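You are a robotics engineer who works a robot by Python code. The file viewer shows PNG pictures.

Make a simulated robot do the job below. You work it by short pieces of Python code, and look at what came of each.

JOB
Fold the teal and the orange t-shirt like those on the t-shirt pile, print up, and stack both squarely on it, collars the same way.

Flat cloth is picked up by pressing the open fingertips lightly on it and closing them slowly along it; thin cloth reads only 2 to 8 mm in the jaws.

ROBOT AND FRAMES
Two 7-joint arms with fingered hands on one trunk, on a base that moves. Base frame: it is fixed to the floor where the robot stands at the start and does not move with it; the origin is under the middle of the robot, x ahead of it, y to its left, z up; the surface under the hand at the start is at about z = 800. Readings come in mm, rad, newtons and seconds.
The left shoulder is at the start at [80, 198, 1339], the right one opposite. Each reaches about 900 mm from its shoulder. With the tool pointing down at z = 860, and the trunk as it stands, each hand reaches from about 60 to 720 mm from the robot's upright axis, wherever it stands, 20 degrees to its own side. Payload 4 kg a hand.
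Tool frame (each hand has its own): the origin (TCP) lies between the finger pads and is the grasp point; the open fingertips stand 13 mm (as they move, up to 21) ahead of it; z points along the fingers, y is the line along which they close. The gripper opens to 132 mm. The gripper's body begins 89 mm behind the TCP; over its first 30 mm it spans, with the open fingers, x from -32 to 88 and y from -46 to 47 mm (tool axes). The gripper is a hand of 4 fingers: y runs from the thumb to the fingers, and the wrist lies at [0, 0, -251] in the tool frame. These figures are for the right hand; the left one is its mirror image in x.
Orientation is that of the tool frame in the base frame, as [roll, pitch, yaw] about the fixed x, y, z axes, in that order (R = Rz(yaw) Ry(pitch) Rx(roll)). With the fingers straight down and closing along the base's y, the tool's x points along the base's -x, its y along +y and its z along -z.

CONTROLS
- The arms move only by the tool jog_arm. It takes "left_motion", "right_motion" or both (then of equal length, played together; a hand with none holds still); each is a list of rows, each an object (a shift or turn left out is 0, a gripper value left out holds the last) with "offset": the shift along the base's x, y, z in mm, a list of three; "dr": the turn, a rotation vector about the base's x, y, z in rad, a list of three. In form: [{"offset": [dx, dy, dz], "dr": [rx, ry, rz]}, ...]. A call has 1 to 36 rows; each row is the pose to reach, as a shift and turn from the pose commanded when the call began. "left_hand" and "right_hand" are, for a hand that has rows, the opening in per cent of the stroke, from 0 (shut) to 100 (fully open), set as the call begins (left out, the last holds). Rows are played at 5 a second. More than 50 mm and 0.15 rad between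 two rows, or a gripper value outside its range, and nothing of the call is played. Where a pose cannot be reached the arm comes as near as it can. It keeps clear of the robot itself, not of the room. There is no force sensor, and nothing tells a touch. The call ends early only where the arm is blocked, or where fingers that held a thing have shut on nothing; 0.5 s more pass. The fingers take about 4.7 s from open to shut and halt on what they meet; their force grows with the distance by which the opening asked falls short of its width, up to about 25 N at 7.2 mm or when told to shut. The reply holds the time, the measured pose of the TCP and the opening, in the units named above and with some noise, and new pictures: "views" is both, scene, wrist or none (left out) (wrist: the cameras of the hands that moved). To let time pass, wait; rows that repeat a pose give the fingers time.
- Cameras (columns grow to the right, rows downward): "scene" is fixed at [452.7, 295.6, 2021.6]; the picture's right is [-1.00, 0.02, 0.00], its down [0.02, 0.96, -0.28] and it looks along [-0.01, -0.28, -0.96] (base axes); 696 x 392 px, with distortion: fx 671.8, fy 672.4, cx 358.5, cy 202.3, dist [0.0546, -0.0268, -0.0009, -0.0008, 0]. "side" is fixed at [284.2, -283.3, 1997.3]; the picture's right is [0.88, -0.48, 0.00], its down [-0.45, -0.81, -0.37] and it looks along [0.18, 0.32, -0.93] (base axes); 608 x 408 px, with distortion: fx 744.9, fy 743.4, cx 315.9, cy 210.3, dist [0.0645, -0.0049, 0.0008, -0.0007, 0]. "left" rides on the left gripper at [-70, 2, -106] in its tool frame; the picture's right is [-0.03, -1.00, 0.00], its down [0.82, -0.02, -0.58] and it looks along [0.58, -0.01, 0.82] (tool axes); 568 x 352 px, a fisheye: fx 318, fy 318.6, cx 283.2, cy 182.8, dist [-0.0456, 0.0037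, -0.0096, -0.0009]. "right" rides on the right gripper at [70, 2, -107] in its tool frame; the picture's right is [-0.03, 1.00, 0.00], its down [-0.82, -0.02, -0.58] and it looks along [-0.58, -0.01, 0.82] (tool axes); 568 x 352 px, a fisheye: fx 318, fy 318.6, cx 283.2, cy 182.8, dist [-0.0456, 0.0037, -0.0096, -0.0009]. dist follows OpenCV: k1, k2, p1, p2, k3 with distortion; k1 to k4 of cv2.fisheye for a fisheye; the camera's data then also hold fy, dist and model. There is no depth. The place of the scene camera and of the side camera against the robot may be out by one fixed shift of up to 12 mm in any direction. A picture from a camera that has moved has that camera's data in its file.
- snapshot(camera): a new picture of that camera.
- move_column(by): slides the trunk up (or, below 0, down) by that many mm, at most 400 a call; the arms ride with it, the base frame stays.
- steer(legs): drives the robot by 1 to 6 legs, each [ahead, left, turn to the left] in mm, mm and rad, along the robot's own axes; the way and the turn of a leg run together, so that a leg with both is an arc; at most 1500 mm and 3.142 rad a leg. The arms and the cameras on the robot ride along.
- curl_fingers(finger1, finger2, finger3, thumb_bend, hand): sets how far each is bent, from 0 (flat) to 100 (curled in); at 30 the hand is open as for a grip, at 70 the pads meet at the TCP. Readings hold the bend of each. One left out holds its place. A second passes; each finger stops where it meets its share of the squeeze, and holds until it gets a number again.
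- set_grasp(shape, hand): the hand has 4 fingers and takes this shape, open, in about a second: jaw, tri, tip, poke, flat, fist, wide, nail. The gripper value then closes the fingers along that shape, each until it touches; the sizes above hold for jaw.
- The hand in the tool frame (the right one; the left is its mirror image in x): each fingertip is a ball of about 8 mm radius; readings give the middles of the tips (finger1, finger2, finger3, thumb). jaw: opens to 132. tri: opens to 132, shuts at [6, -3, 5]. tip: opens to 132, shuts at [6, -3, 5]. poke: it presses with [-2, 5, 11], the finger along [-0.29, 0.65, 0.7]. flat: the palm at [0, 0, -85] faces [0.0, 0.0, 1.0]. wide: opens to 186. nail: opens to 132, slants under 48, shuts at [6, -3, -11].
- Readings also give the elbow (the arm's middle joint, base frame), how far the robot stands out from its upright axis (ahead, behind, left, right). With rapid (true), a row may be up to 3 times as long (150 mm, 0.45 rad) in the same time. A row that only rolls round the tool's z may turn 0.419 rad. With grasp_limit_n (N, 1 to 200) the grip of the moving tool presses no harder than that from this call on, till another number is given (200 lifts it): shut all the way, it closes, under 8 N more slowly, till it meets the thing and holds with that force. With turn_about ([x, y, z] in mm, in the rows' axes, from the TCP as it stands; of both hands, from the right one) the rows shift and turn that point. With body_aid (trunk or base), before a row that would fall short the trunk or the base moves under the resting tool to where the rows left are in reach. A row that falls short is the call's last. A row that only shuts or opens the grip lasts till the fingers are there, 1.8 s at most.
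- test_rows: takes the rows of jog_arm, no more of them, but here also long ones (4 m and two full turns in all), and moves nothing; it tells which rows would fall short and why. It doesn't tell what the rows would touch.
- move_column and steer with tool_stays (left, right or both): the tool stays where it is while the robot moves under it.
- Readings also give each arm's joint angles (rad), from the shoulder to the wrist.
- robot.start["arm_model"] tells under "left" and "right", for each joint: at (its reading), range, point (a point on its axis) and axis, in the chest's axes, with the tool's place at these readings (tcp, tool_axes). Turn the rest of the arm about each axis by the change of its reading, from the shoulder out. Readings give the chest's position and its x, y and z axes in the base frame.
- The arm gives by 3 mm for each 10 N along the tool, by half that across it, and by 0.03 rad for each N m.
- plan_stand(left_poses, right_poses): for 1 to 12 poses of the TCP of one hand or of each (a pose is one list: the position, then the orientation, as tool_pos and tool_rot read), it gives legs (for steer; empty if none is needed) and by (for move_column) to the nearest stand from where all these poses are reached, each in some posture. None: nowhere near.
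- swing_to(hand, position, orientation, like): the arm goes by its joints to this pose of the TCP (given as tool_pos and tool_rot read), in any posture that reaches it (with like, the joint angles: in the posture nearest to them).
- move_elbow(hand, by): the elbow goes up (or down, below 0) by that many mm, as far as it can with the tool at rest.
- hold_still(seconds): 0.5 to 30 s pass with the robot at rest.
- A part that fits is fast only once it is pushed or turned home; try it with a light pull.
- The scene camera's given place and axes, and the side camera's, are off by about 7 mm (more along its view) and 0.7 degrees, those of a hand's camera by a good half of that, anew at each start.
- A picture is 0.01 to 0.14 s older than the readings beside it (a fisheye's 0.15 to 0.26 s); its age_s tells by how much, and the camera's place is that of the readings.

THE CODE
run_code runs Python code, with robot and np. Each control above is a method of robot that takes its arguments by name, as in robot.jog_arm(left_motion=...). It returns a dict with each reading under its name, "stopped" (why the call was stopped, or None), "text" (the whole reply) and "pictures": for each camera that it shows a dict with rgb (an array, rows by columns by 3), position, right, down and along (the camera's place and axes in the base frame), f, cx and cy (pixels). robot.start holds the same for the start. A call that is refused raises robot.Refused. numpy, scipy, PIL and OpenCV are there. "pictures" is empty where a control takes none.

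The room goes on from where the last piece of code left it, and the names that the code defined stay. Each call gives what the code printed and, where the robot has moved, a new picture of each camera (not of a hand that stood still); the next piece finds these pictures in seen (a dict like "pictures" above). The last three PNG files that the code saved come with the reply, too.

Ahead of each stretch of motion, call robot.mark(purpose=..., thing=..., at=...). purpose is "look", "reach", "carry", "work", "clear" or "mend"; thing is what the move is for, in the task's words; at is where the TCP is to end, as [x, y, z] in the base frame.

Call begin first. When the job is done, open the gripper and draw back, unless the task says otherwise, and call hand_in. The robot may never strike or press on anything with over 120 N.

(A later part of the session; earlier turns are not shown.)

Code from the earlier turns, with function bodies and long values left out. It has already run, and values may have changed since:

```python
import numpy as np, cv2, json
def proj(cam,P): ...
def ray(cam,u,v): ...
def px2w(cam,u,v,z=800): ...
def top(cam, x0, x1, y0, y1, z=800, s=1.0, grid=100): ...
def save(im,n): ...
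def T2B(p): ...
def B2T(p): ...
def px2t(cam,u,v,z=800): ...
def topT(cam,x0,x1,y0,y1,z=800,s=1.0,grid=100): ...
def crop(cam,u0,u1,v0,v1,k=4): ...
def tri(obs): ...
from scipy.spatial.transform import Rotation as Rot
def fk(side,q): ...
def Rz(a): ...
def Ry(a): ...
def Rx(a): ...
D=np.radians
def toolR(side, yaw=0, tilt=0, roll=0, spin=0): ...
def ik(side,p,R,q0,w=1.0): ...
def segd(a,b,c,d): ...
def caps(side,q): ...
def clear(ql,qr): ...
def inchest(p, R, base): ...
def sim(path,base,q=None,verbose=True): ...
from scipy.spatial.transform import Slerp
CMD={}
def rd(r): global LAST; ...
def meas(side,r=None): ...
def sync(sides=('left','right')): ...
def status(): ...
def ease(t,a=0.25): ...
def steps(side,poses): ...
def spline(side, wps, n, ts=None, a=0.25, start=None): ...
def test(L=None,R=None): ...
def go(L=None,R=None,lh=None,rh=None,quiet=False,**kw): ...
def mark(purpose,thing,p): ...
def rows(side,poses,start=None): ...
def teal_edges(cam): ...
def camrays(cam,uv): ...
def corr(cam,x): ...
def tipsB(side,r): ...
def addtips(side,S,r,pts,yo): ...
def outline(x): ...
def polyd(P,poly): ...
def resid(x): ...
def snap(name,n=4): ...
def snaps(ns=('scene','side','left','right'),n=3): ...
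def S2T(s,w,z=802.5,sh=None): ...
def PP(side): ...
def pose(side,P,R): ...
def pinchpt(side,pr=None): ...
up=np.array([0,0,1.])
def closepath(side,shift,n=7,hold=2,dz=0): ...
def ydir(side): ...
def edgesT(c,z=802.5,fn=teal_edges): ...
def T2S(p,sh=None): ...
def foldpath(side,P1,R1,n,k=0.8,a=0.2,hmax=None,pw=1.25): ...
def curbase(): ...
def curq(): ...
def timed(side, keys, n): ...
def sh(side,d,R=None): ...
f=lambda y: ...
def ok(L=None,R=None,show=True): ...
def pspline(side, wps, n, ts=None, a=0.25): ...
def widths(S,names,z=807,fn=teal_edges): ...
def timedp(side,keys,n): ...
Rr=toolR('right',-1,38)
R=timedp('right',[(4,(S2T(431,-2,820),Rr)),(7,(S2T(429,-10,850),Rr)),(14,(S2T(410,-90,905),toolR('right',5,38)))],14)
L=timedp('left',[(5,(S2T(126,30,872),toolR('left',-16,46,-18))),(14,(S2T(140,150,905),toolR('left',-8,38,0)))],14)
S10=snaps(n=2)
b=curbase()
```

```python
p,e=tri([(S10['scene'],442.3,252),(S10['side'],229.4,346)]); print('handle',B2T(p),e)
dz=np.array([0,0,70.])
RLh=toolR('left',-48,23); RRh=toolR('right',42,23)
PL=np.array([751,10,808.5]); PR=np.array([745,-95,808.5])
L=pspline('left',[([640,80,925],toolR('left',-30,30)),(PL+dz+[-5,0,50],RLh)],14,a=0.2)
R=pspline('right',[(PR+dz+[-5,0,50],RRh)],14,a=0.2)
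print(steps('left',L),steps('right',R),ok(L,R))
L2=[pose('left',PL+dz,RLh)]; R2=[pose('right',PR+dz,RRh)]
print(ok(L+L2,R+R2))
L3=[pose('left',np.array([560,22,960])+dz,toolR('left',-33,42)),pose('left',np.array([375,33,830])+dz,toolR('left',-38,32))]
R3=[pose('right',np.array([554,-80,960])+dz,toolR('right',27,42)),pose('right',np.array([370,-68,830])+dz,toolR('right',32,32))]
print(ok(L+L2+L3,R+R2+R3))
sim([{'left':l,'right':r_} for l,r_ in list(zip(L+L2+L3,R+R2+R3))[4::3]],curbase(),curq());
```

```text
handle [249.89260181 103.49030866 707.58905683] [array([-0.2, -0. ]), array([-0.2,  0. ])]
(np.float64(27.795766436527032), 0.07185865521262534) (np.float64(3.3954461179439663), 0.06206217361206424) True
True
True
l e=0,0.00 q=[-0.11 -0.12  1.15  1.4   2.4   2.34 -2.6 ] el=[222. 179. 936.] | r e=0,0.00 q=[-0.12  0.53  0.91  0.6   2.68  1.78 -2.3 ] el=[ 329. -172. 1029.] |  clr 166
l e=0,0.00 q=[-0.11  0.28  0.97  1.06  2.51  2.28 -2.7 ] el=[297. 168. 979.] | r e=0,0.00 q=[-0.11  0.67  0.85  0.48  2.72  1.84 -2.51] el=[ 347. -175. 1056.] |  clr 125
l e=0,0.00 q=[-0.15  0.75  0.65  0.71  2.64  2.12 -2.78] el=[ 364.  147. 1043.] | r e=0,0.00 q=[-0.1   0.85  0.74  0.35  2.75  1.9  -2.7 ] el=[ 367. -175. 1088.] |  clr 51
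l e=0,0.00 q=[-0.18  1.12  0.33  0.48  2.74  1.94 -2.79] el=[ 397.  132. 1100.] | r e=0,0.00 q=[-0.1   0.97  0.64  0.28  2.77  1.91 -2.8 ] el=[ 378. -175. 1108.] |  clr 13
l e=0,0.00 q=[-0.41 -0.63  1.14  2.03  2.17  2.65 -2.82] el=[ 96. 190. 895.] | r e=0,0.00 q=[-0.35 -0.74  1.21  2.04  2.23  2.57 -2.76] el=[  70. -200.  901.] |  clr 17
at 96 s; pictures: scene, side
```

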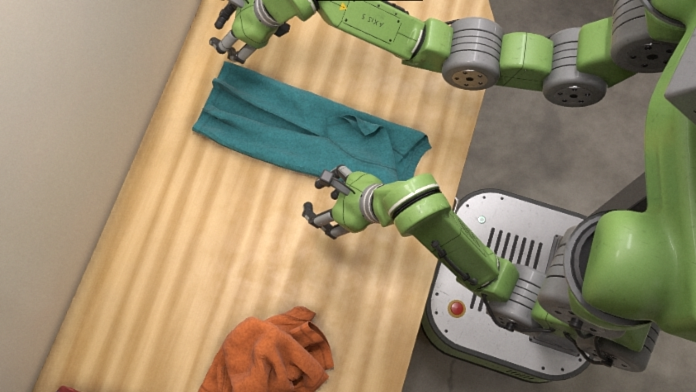

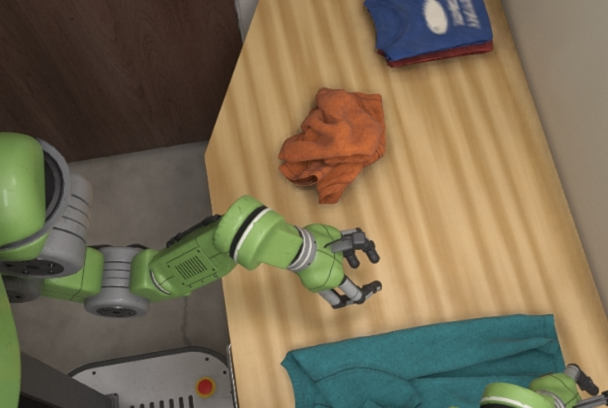

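```python
for cz in [1159,1100]:
  b2=(b[0],b[1],15,cz); print(cz)
  path=[{'right':([742,-62,830],toolR('right',-3,0,14,90))},{'right':([742,-32,815],toolR('right',-3,0,0,90))},
      {'right':([560,-25,980],toolR('right',-3,20,0,90))},{'right':([370,-18,835],toolR('right',-3,25,0,90))},{'right':([370,-18,835],toolR('right',-3,35,0,90))}]
  sim(path,b2,curq())
```

```text
1159
r e=0,0.00 q=[ 0.19  0.94  0.4   0.4   2.66  2.11 -0.56] el=[ 433. -146. 1057.] |  clr 268
r e=0,0.00 q=[ 0.04  1.14  0.18  0.32  2.48  2.01 -0.39] el=[ 442.  -99. 1082.] |  clr 236
r e=1,0.01 q=[-0.14 -0.16  1.66  0.89  1.67  2.86 -0.95] el=[ 258. -113. 1017.] |  clr 196
r e=0,0.00 q=[-0.59 -0.78  1.03  2.06  1.66  2.65 -0.41] el=[  99. -202.  886.] |  clr 112
r e=0,0.00 q=[-0.75 -0.75  0.81  2.21  1.65  2.43 -0.15] el=[  90. -228.  871.] |  clr 120
1100
r e=0,0.00 q=[ 0.18  0.99  0.47  0.4   2.56  2.28 -0.63] el=[ 436. -146. 1024.] |  clr 266
r e=0,0.00 q=[ 0.04  1.15  0.29  0.32  2.37  2.19 -0.5 ] el=[ 443.  -99. 1045.] |  clr 235
r e=21,0.10 q=[-0.15 -0.06  1.66  0.89  1.64  2.86 -0.97] el=[ 270. -107.  973.] |  clr 195
r e=0,0.00 q=[-0.59 -0.95  1.41  1.91  1.46  2.86 -0.63] el=[ 107. -192.  868.] |  clr 106
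r e=0,0.00 q=[-0.75 -0.85  1.14  2.11  1.43  2.68 -0.42] el=[ 103. -207.  839.] |  clr 109
at 96 s; pictures: none, as the robot has not moved
```

```python
mark('reach','teal t-shirt',[742,-40,815])
r=rd(robot.steer(legs=[[0,0,float(D(16.5))]],tool_stays='right')); sync(); status(); print(curbase())
R=spline('right',[([738,-82,860],toolR('right',-3,0,14,90))],14,a=0.2)
print(steps('right',R)); assert ok(None,R)
sim([{'right':x} for x in R[1::3]],curbase(),curq())
r=go(None,R,rh=33)
S11=snaps(('scene','side','right'),n=2)
save(np.hstack([topT(S11['scene'],600,850,-200,100,z=806,s=2.4,grid=50),topT(S11['right'],600,850,-200,100,z=806,s=2.4,grid=50)]),'b.png')
```

```text
t 98.6 stopped None base [-0.5, -2.7, -0.052] chest [2.2, -0.6, 1159.1]
left [425.7 262.3 919.5] err [0. 0. 0.] rot err [0. 0. 0.] gap 27.2 bend [62.0, 62.0, 62.0, 62.0] q [-0.16 -0.58  1.18  1.88  2.29  2.29 -2.38] elbow [ 56. 215. 900.]
right [ 745.3 -114.2  919.4] err [0. 0. 0.] rot err [0. 0. 0.] gap 19.6 bend [64.0, 64.0, 64.0, 64.0] q [ 0.18  0.11  1.14  0.93  2.57  1.83 -2.15] elbow [ 319. -152.  974.]
(np.float64(0.3849334839671191), np.float64(-2.7187913147060287), np.float64(15.570619465319721), 1159.1)
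(np.float64(6.06928499966226), 0.16842748652533732)
r e=0,0.00 q=[ 0.17  0.16  1.11  0.88  2.52  1.87 -2.05] el=[ 327. -150.  980.] |  clr 275
r e=0,0.00 q=[ 0.13  0.36  1.02  0.72  2.38  2.06 -1.67] el=[ 359. -140. 1006.] |  clr 270
r e=0,0.00 q=[ 0.15  0.6   0.84  0.57  2.36  2.21 -1.29] el=[ 393. -139. 1033.] |  clr 267
r e=0,0.00 q=[ 0.19  0.81  0.61  0.49  2.46  2.28 -0.89] el=[ 421. -149. 1052.] |  clr 271
r e=0,0.00 q=[ 0.22  0.89  0.48  0.47  2.56  2.28 -0.66] el=[ 432. -157. 1056.] |  clr 275
Traceback (most recent call last):
  File "code38", line 7, in <module>
    r=go(None,R,rh=33)
  File "code9", line 34, in go
    r=rd(robot.jog_arm(**kw))
         ~~~~~~~~~~~~~^^^^^^
Refused: row 4 steps farther than a row can; nothing moved
at 99 s; pictures: scene, left, side
```

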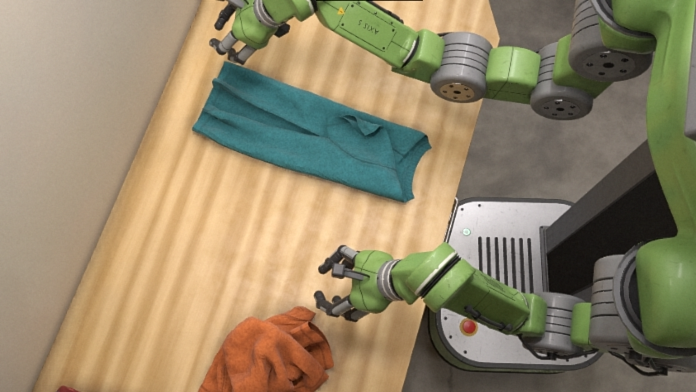

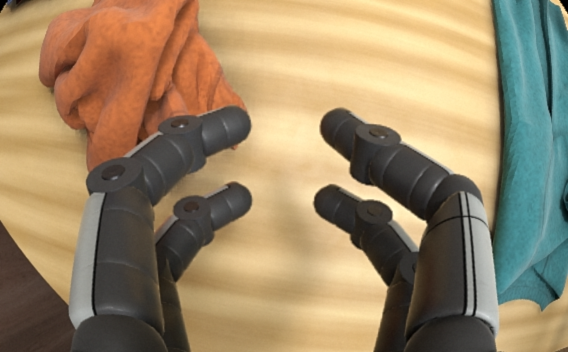

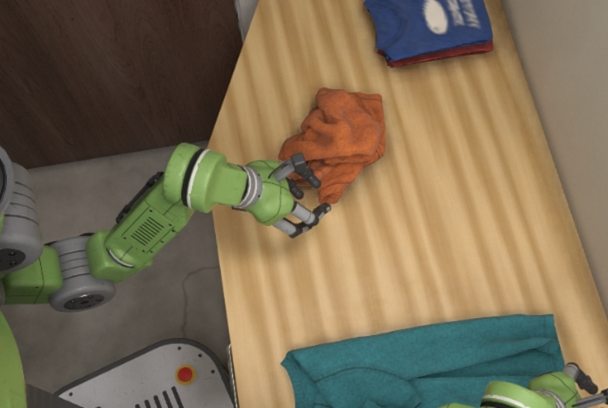

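```python
S11a=snaps(n=3)
R=spline('right',[([738,-82,860],toolR('right',-3,0,14,90))],17,a=0.2)
print(steps('right',R)); assert ok(None,R)
r=go(None,R,rh=33)
S11=snaps(('scene','side','right'),n=2)
save(np.hstack([topT(S11a['scene'],600,850,-200,100,z=806,s=2.4,grid=50),topT(S11['right'],600,850,-200,100,z=806,s=2.4,grid=50)]),'b.png')
save(crop(S11['right'],100,470,0,352,3),'a.png')
```

```text
(np.float64(4.998234705604211), 0.13870498890321895)
t 103.0 stopped None base [-0.5, -2.8, -0.052] chest [2.9, -0.8, 1159.1]
left [425.9 262.  919.5] err [ 0.2 -0.3  0. ] rot err [0. 0. 0.] gap 27.2 bend [62.0, 62.0, 62.0, 62.0] q [-0.16 -0.59  1.18  1.88  2.29  2.29 -2.38] elbow [ 56. 215. 901.]
right [738.2 -81.8 860.7] err [0.2 0.2 0.7] rot err [-0.003  0.006  0.002] gap 43.7 bend [57.0, 57.0, 57.0, 57.0] q [ 0.22  0.88  0.5   0.47  2.55  2.3  -0.68] elbow [ 431. -156. 1056.]
at 103 s; pictures: scene, right, side, b.png, a.png
```

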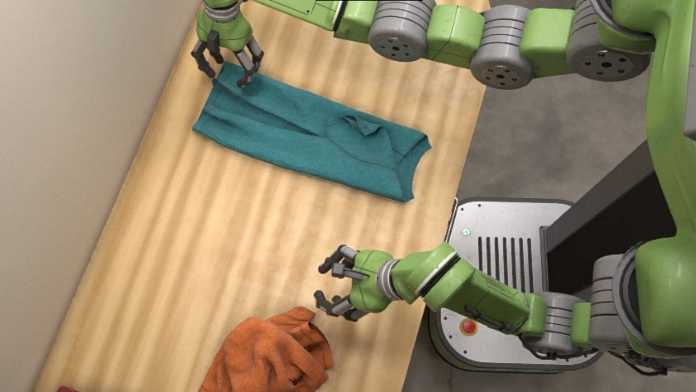

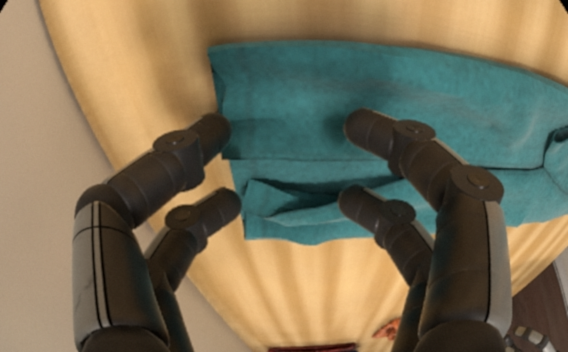

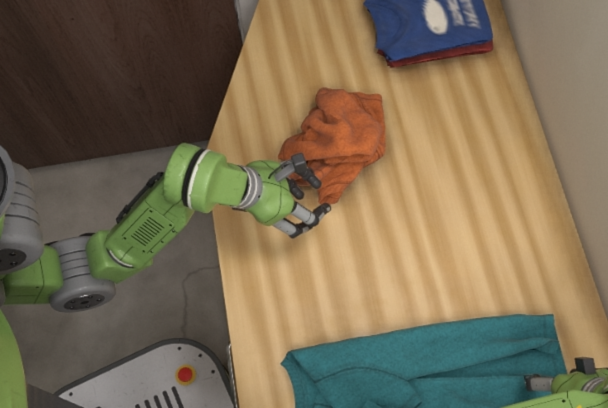

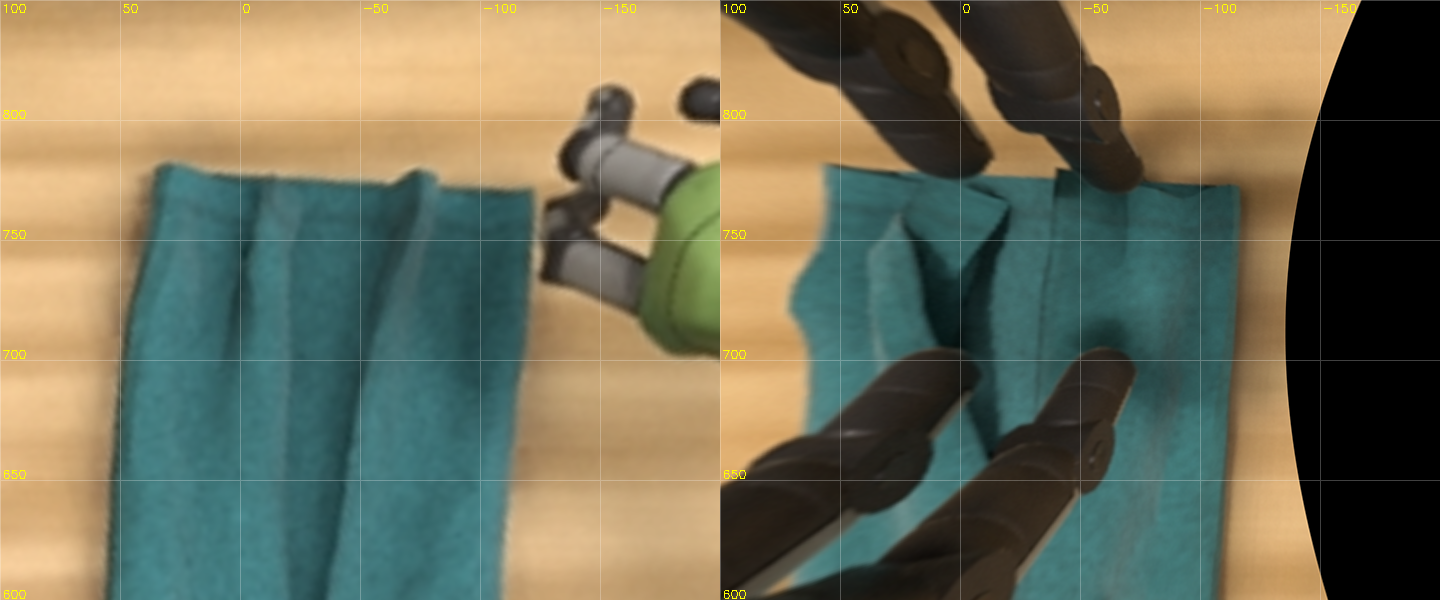

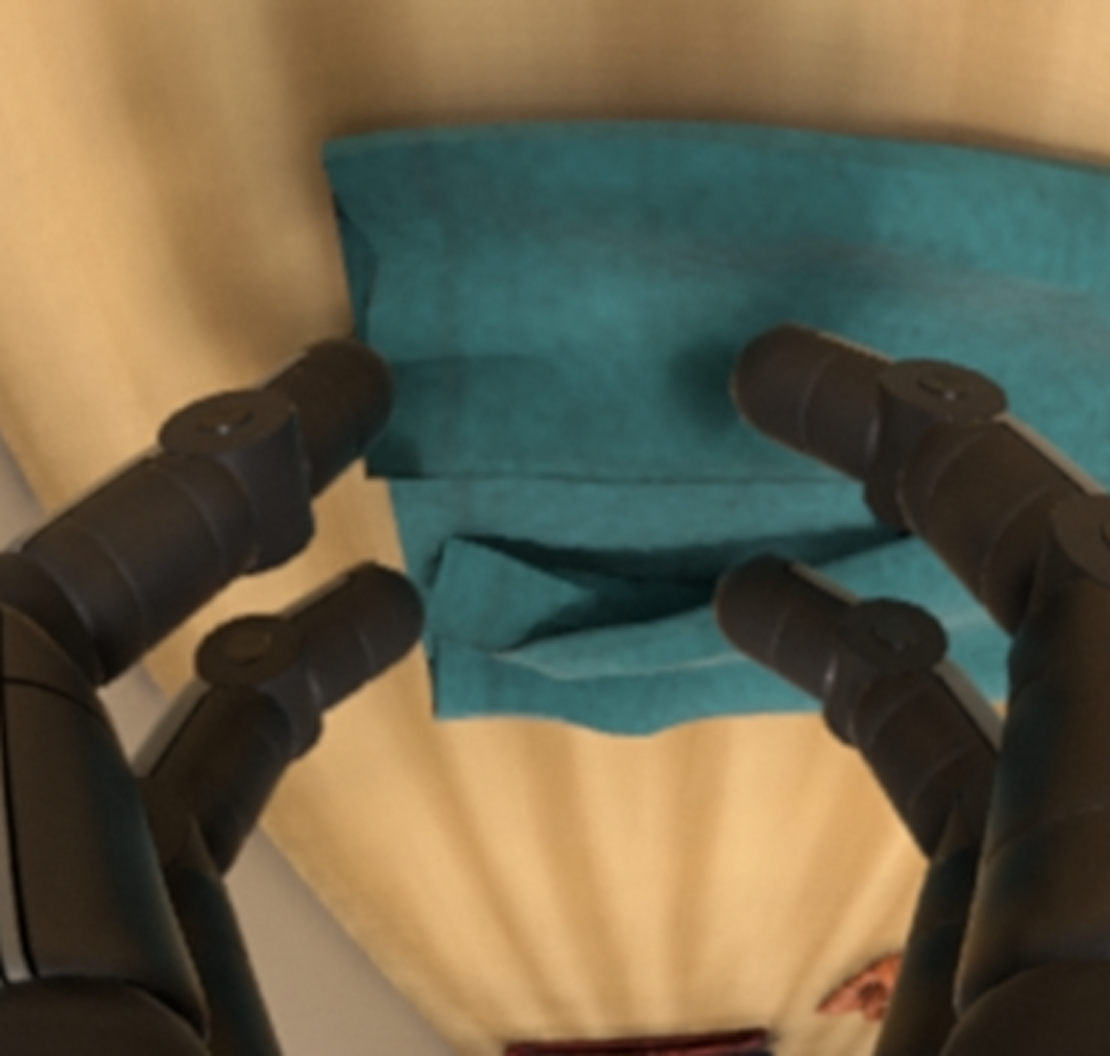

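```python
R14=toolR('right',-3,0,14,90); R00=toolR('right',-3,0,0,90)
R=timed('right',[(4,([740,-76,829],R14)),(9,([742,-38,823],toolR('right',-3,0,12,90))),(14,([742,-29,815.5],R00))],14)
assert ok(None,R)
r=go(None,R)
print(B2T(tipsB('right',r)).round(1).tolist())
S12=snaps(('scene','side','right'),n=1)
save(np.hstack([topT(S12['scene'],600,850,-200,100,z=806,s=2.4,grid=50),topT(S12['side'],600,850,-200,100,z=806,s=2.4,grid=50)]),'b.png')
save(crop(S12['right'],100,470,0,352,3),'a.png')
```

```text
t 106.3 stopped None base [-0.5, -2.8, -0.052] chest [2.3, -0.4, 1159.1]
left [425.4 262.2 919.7] err [-0.3 -0.2  0.2] rot err [0. 0. 0.] gap 27.2 bend [62.0, 62.0, 62.0, 62.0] q [-0.16 -0.59  1.18  1.88  2.29  2.29 -2.38] elbow [ 56. 215. 900.]
right [742.  -28.4 817.5] err [-0.   0.6  2. ] rot err [-0.002  0.001  0.003] gap 44.3 bend [57.0, 57.0, 57.0, 56.0] q [ 0.04  1.07  0.23  0.38  2.43  2.08 -0.43] elbow [ 441.  -98. 1070.]
[[712.4, -44.4, 812.8], [712.7, -9.0, 812.2], [770.8, -12.0, 812.0], [770.8, -47.6, 812.5]]
at 106 s; pictures: scene, right, side, b.png, a.png
```

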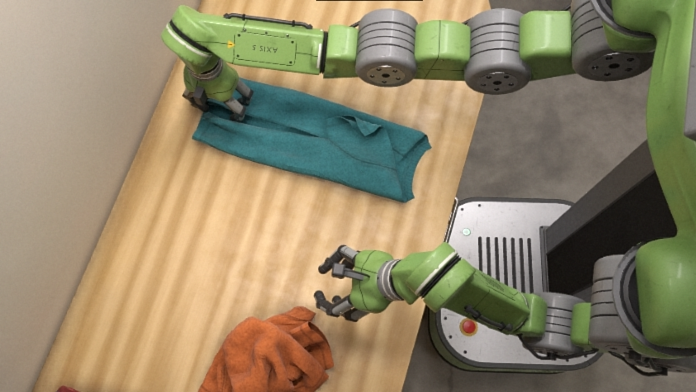

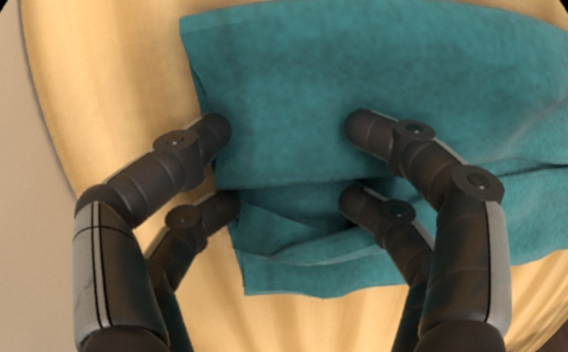

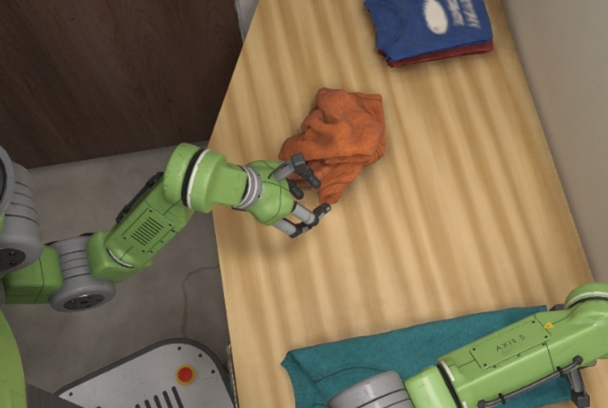

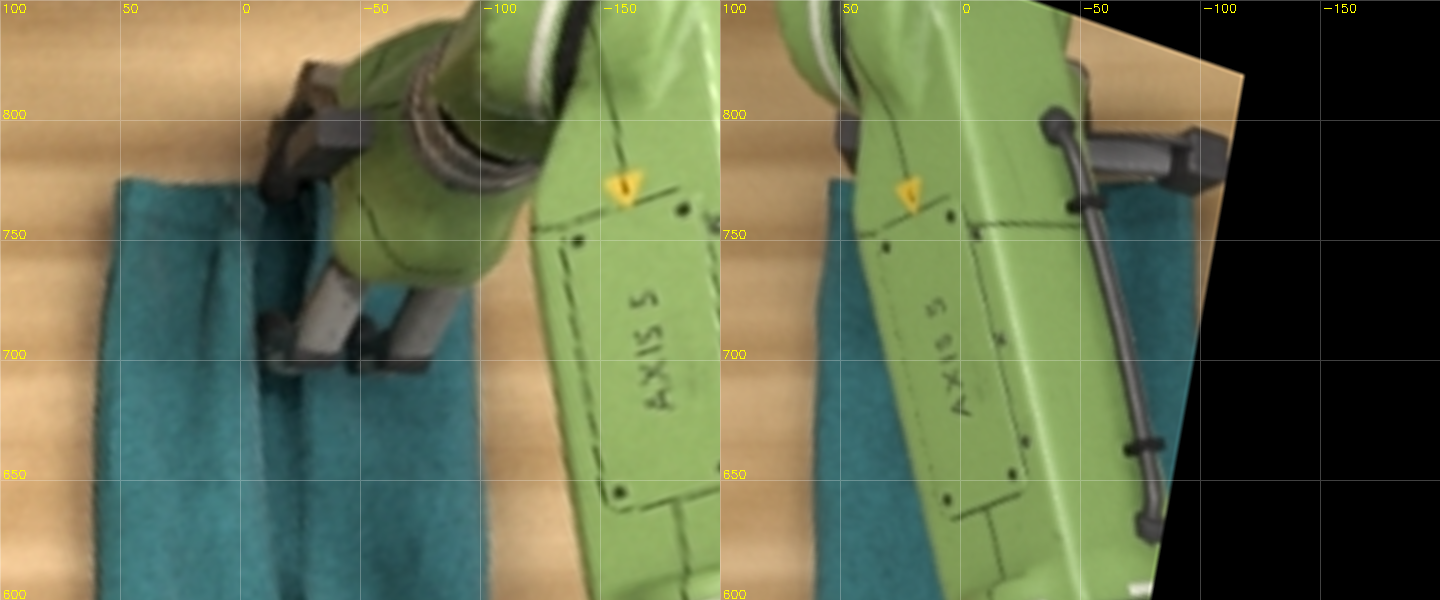

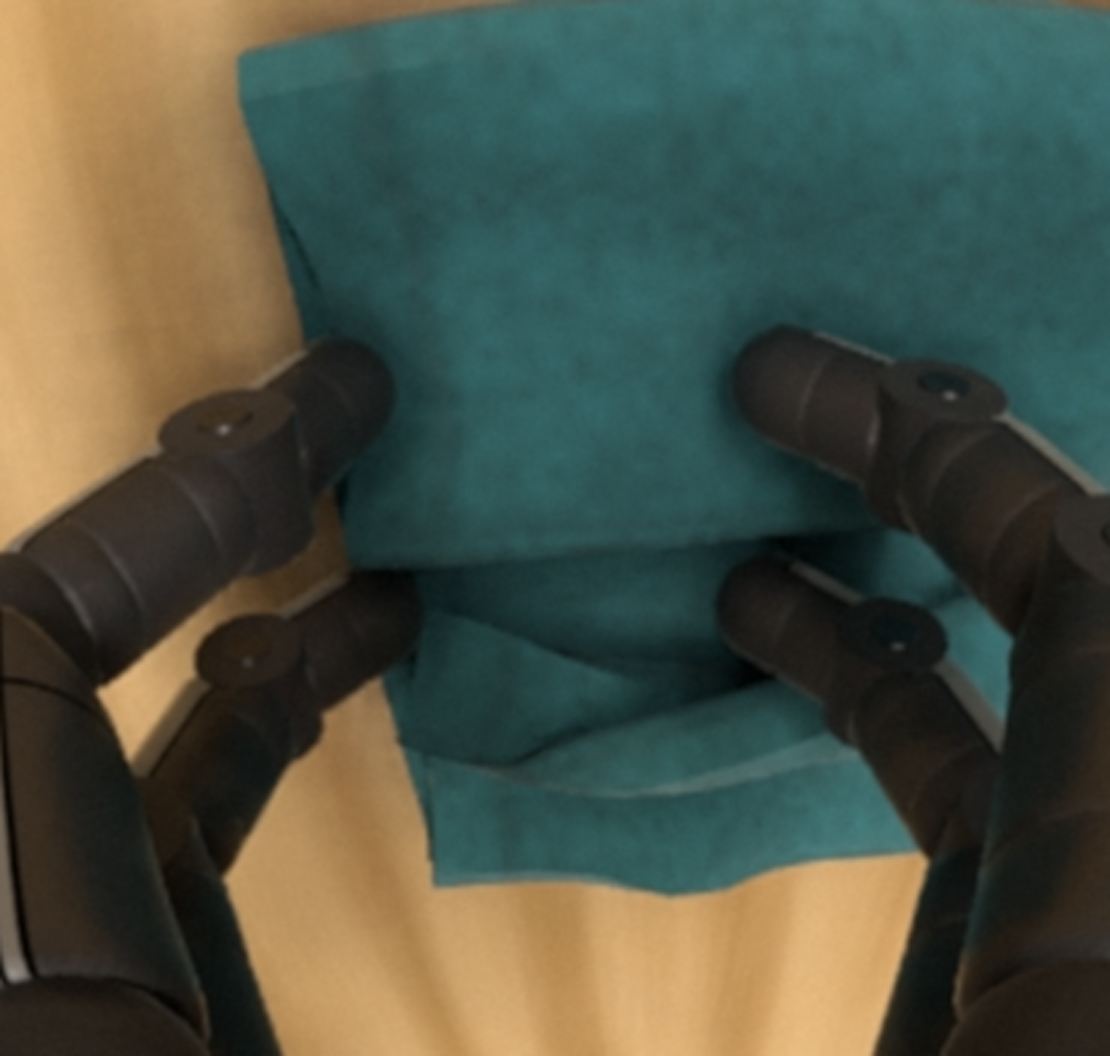

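```python
r=go(None,closepath('right',[-17,1,0],n=8,hold=2),rh=0)
print(r['right_fingertips'])
S13=snaps(('scene','side','right'),n=1)
save(topT(S13['scene'],280,850,-200,150,z=806,s=2,grid=50),'b.png')
save(crop(S13['right'],100,470,0,352,3),'a.png')
```

```text
t 108.8 stopped None base [-0.5, -2.8, -0.052] chest [2.2, -0.2, 1159.1]
left [425.4 262.4 919.6] err [-0.2  0.   0.1] rot err [0. 0. 0.] gap 27.2 bend [62.0, 62.0, 62.0, 62.0] q [-0.16 -0.58  1.18  1.88  2.29  2.29 -2.38] elbow [ 56. 215. 900.]
right [725.7 -27.1 818.5] err [0.7 0.9 3. ] rot err [-0.    -0.002  0.003] gap 0.0 bend [68.0, 69.0, 69.0, 70.0] q [ 0.04  0.91  0.41  0.44  2.37  2.19 -0.49] elbow [ 426.  -99. 1048.]
[[17.9, 12.2, 4.3], [-18.1, 8.6, 6.9], [-18.1, -8.8, 7.0], [18.2, -7.3, 6.3]]
at 109 s; pictures: scene, right, side, b.png, a.png
```

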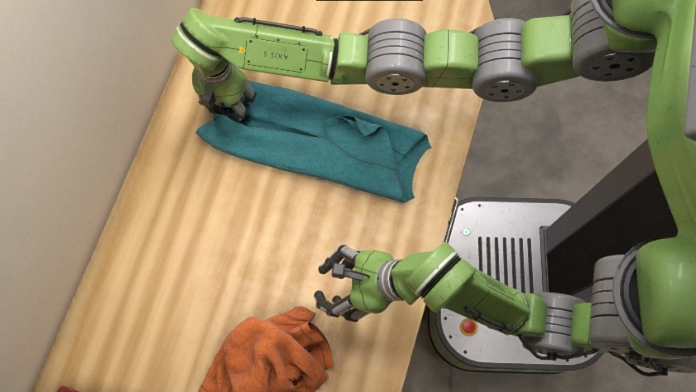

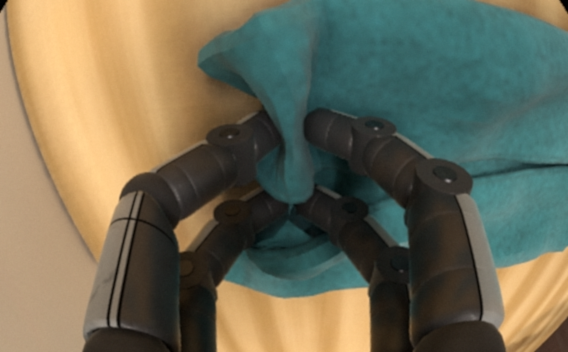

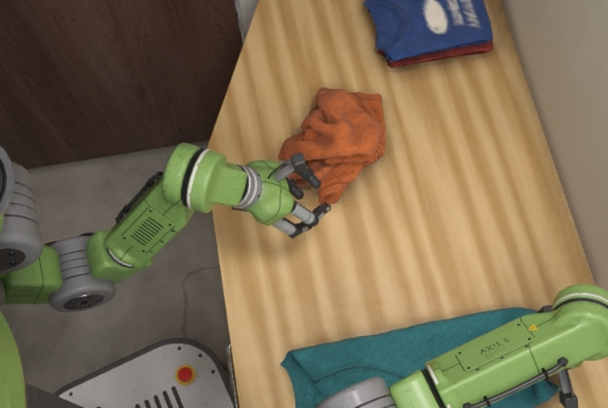

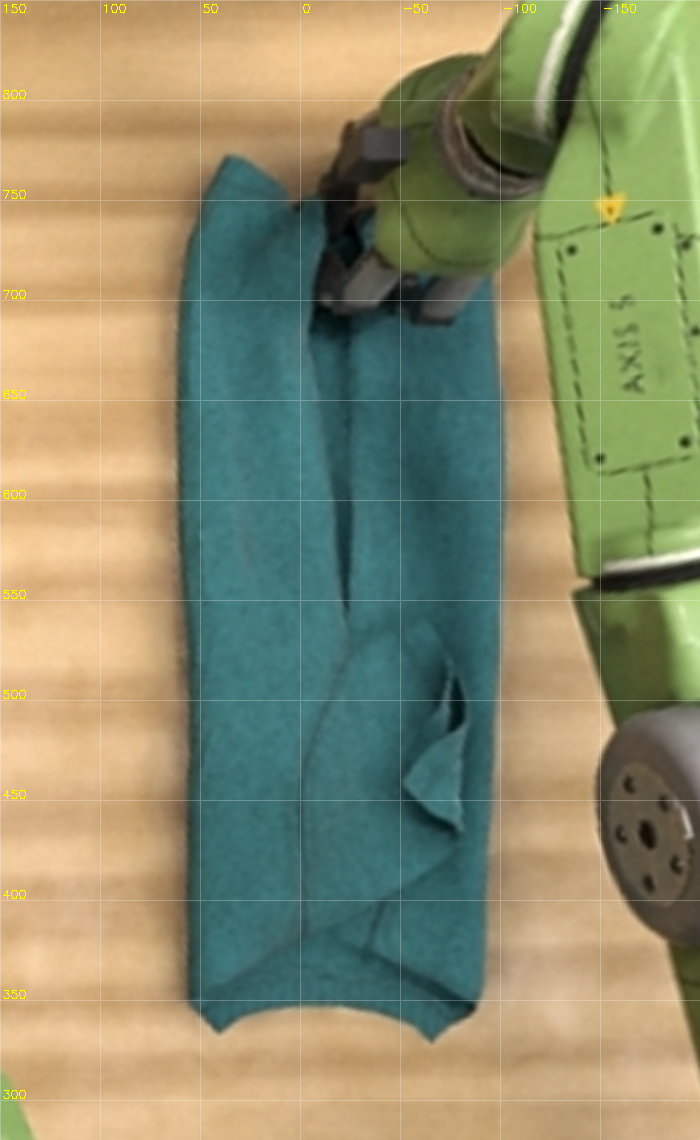

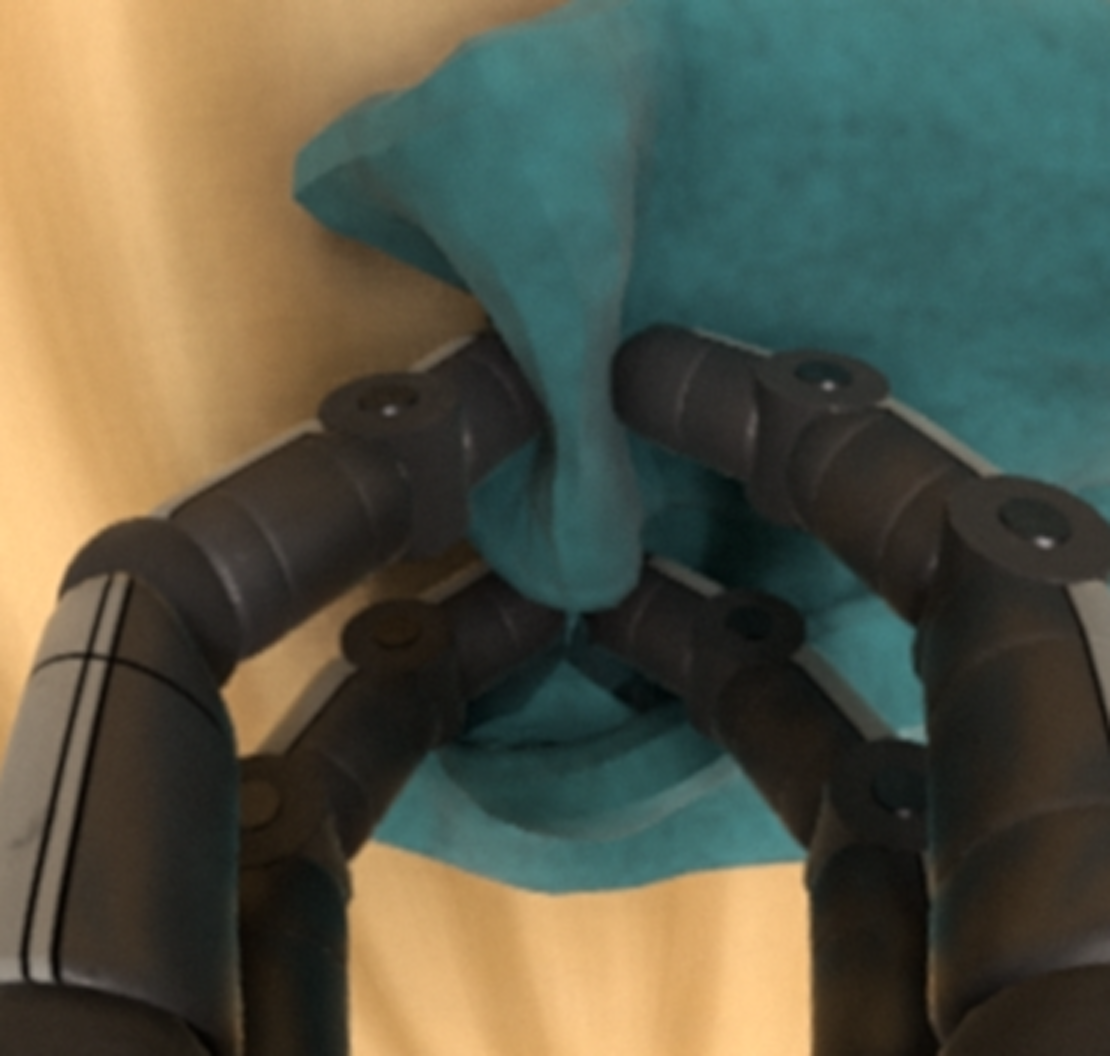

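```python
def tent(side,P1,R1,n,H,a=0.2,e=0.25,Rm=None):
    P0,R0=CMD[side]; P1=np.array(P1,float)
    sl=Slerp([0,1],Rot.from_matrix([R0,R1])) if Rm is None else Slerp([0,.5,1],Rot.from_matrix([R0,Rm,R1])); out=[]
    for t in np.clip(ease(np.arange(1,n+1)/n,a),0,1):
        x=2*t-1; h=H*(np.sqrt(1+e*e)-np.sqrt(x*x+e*e))/(np.sqrt(1+e*e)-e)
        out.append((P0+(P1-P0)*t+up*h,sl(t).as_matrix()))
    return out
R=tent('right',[415,-24,852],toolR('right',-1,35,0,90),22,125,Rm=toolR('right',-2,28,0,90))
print(steps('right',R)); assert ok(None,R)
sim([{'right':x} for x in R[1::4]],curbase(),curq())
mark('work','teal t-shirt',[390,-24,835])
r=go(None,R)
S14=snaps(('scene','side','right'),n=1)
save(np.hstack([topT(S14['scene'],250,650,-200,150,z=812,s=2,grid=50),topT(S14['side'],250,650,-200,150,z=812,s=2,grid=50)]),'b.png')
save(crop(S14['right'],0,568,0,352,2),'a.png')
```

```text
(np.float64(25.877895762180515), 0.05556790154209265)
r e=0,0.00 q=[ 0.03  0.81  0.51  0.49  2.33  2.24 -0.51] el=[ 415. -101. 1038.] |  clr 240
r e=0,0.00 q=[-0.03  0.29  1.1   0.74  2.08  2.5  -0.67] el=[ 340. -107. 1004.] |  clr 238
r e=0,0.00 q=[-0.13 -0.16  1.47  1.06  1.89  2.6  -0.74] el=[ 264. -115.  986.] |  clr 197
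r e=0,0.00 q=[-0.25 -0.51  1.46  1.49  1.81  2.57 -0.66] el=[ 195. -134.  945.] |  clr 144
r e=0,0.00 q=[-0.43 -0.73  1.17  1.92  1.84  2.39 -0.4 ] el=[ 124. -176.  898.] |  clr 119
r e=0,0.00 q=[-0.55 -0.8   1.01  2.06  1.85  2.29 -0.22] el=[  97. -207.  886.] |  clr 122
t 114.3 stopped None base [-0.5, -2.8, -0.052] chest [1.0, -0.2, 1159.1]
left [425.4 262.4 919.6] err [-0.2  0.   0.1] rot err [0. 0. 0.] gap 27.2 bend [62.0, 62.0, 62.0, 62.0] q [-0.16 -0.58  1.18  1.88  2.29  2.29 -2.38] elbow [ 56. 215. 900.]
right [414.8 -23.2 852.2] err [-0.2  0.8  0.2] rot err [-0.002  0.007 -0.003] gap 0.0 bend [69.0, 70.0, 69.0, 70.0] q [-0.54 -0.81  1.03  2.06  1.85  2.3  -0.22] elbow [  96. -205.  887.]
at 115 s; pictures: scene, right, side, b.png, a.png
```

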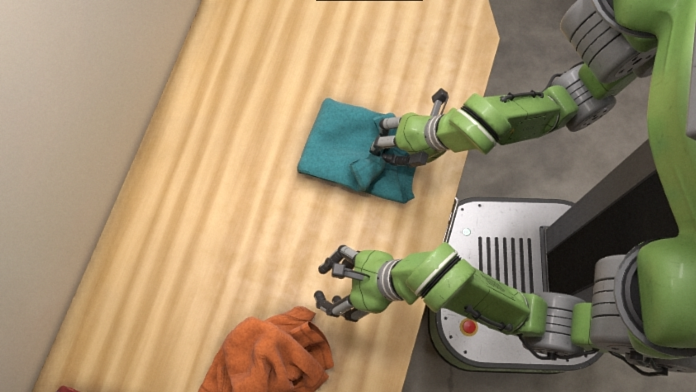

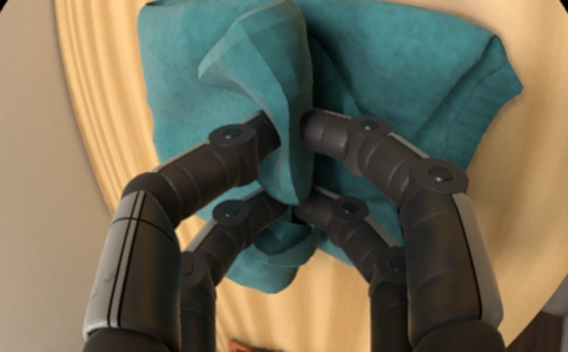

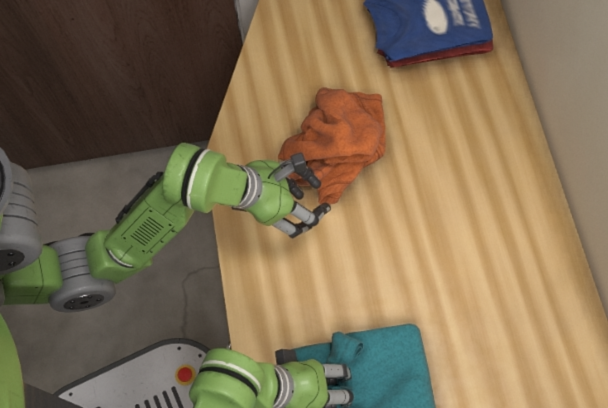

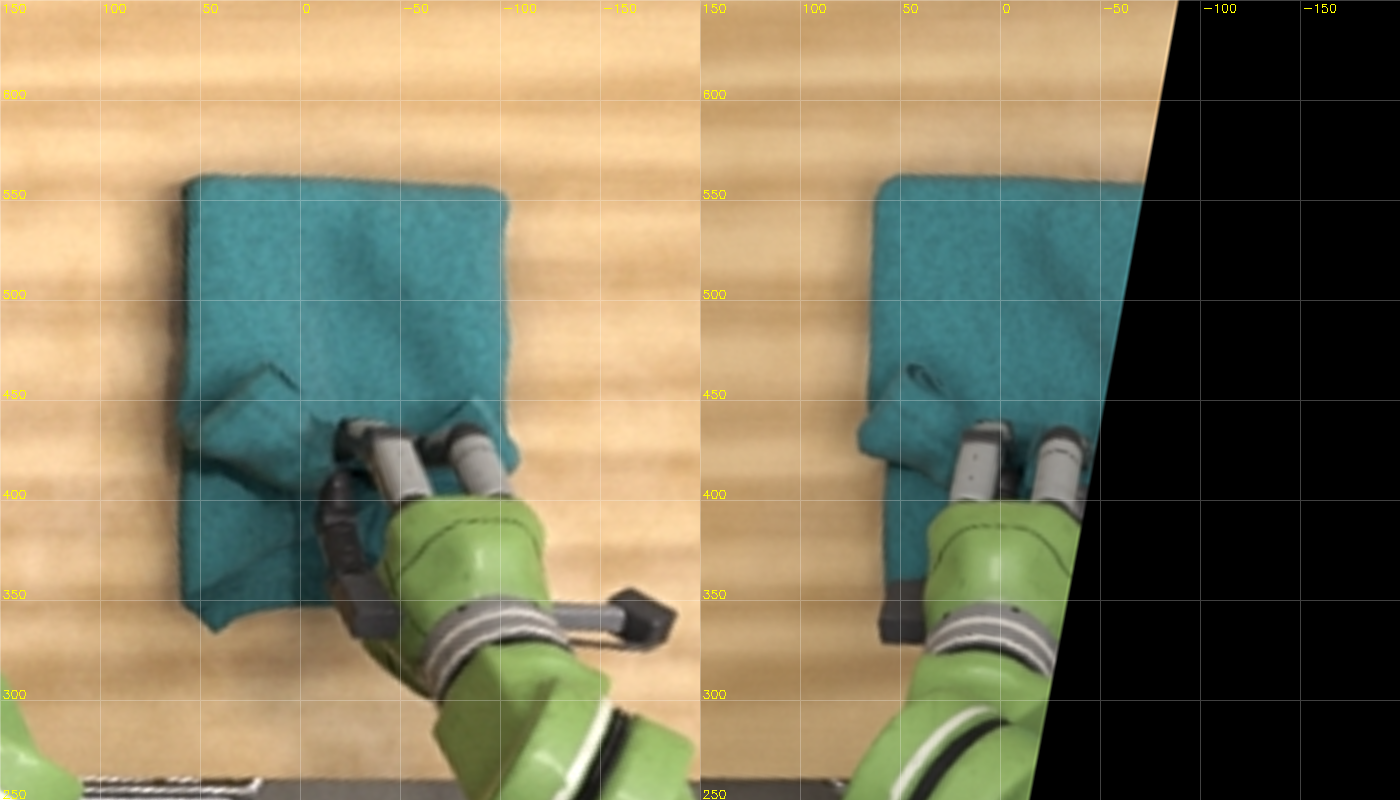

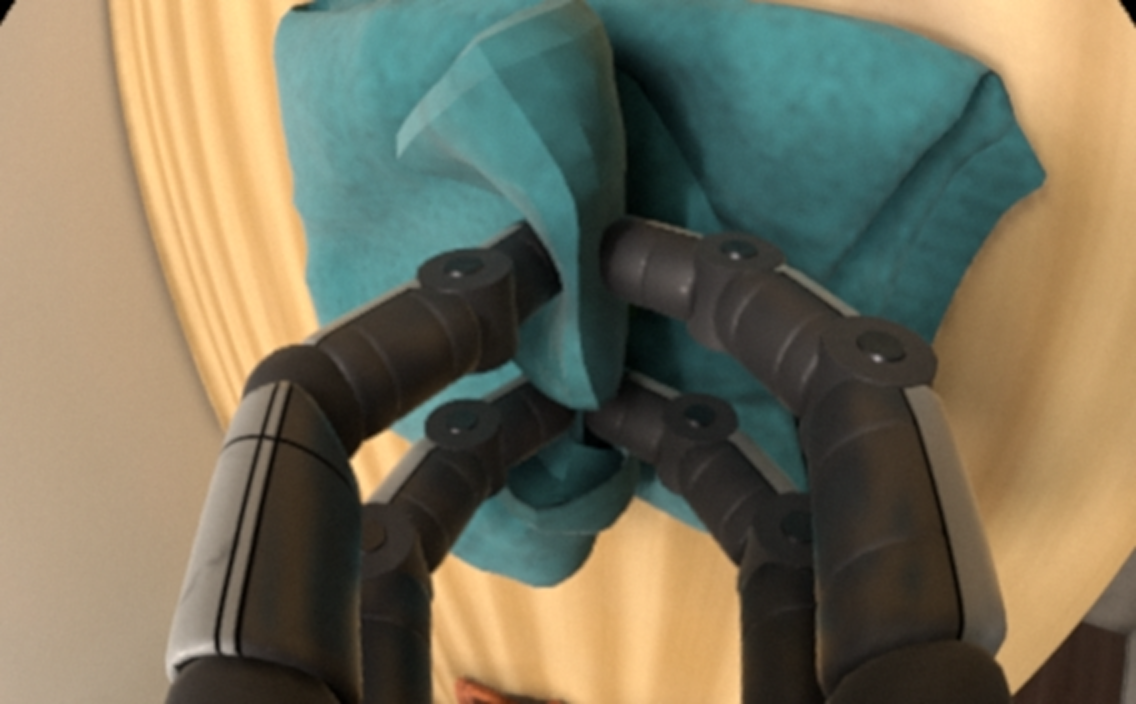

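```python
R28=toolR('right',-1,28,0,90)
R=timed('right',[(5,([394,-22,838],toolR('right',-1,30,0,90)))],5)
assert ok(None,R); r=go(None,R,quiet=True)
R=timed('right',[(3,([391,-22,837],toolR('right',-1,30,0,90))),(10,([338,-20,835],R28)),(15,([345,-40,905],toolR('right',-1,36,0,90)))],15)
assert ok(None,R); sim([{'right':x} for x in R[2::3]],curbase(),curq())
mark('clear','teal t-shirt',R[-1][0])
r=go(None,R,rh=13)
S15=snaps(('scene','side','right'),n=1)
save(np.hstack([topT(S15['scene'],250,650,-200,150,z=812,s=2,grid=50),topT(S15['side'],250,650,-200,150,z=812,s=2,grid=50)]),'b.png')
save(crop(S15['right'],0,568,0,352,2),'a.png')
```

```text
r e=0,0.00 q=[-0.57 -0.85  1.05  2.05  1.84  2.38 -0.23] el=[  92. -214.  891.] |  clr 121
r e=0,0.00 q=[-0.65 -0.9   1.05  2.09  1.79  2.41 -0.18] el=[  87. -229.  895.] |  clr 122
r e=0,0.00 q=[-0.76 -0.97  1.07  2.12  1.72  2.48 -0.14] el=[  86. -247.  901.] |  clr 124
r e=0,0.00 q=[-0.8  -1.04  1.14  2.15  1.65  2.5  -0.16] el=[  85. -253.  911.] |  clr 129
r e=0,0.00 q=[-0.83 -1.15  1.26  2.2   1.53  2.53 -0.21] el=[  86. -260.  928.] |  clr 141
t 120.1 stopped None base [-0.5, -2.8, -0.052] chest [0.7, -0.3, 1160.2]
left [425.3 262.1 919.6] err [-0.3 -0.2  0.1] rot err [0. 0. 0.] gap 27.2 bend [62.0, 62.0, 62.0, 62.0] q [-0.16 -0.58  1.18  1.88  2.29  2.28 -2.37] elbow [ 56. 215. 901.]
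right [344.8 -39.6 905.7] err [-0.2  0.4  0.7] rot err [0.    0.004 0.003] gap 9.5 bend [67.0, 68.0, 67.0, 67.0] q [-0.83 -1.08  1.19  2.24  1.46  2.6  -0.31] elbow [  87. -251.  918.]
at 121 s; pictures: scene, right, side, b.png, a.png
```

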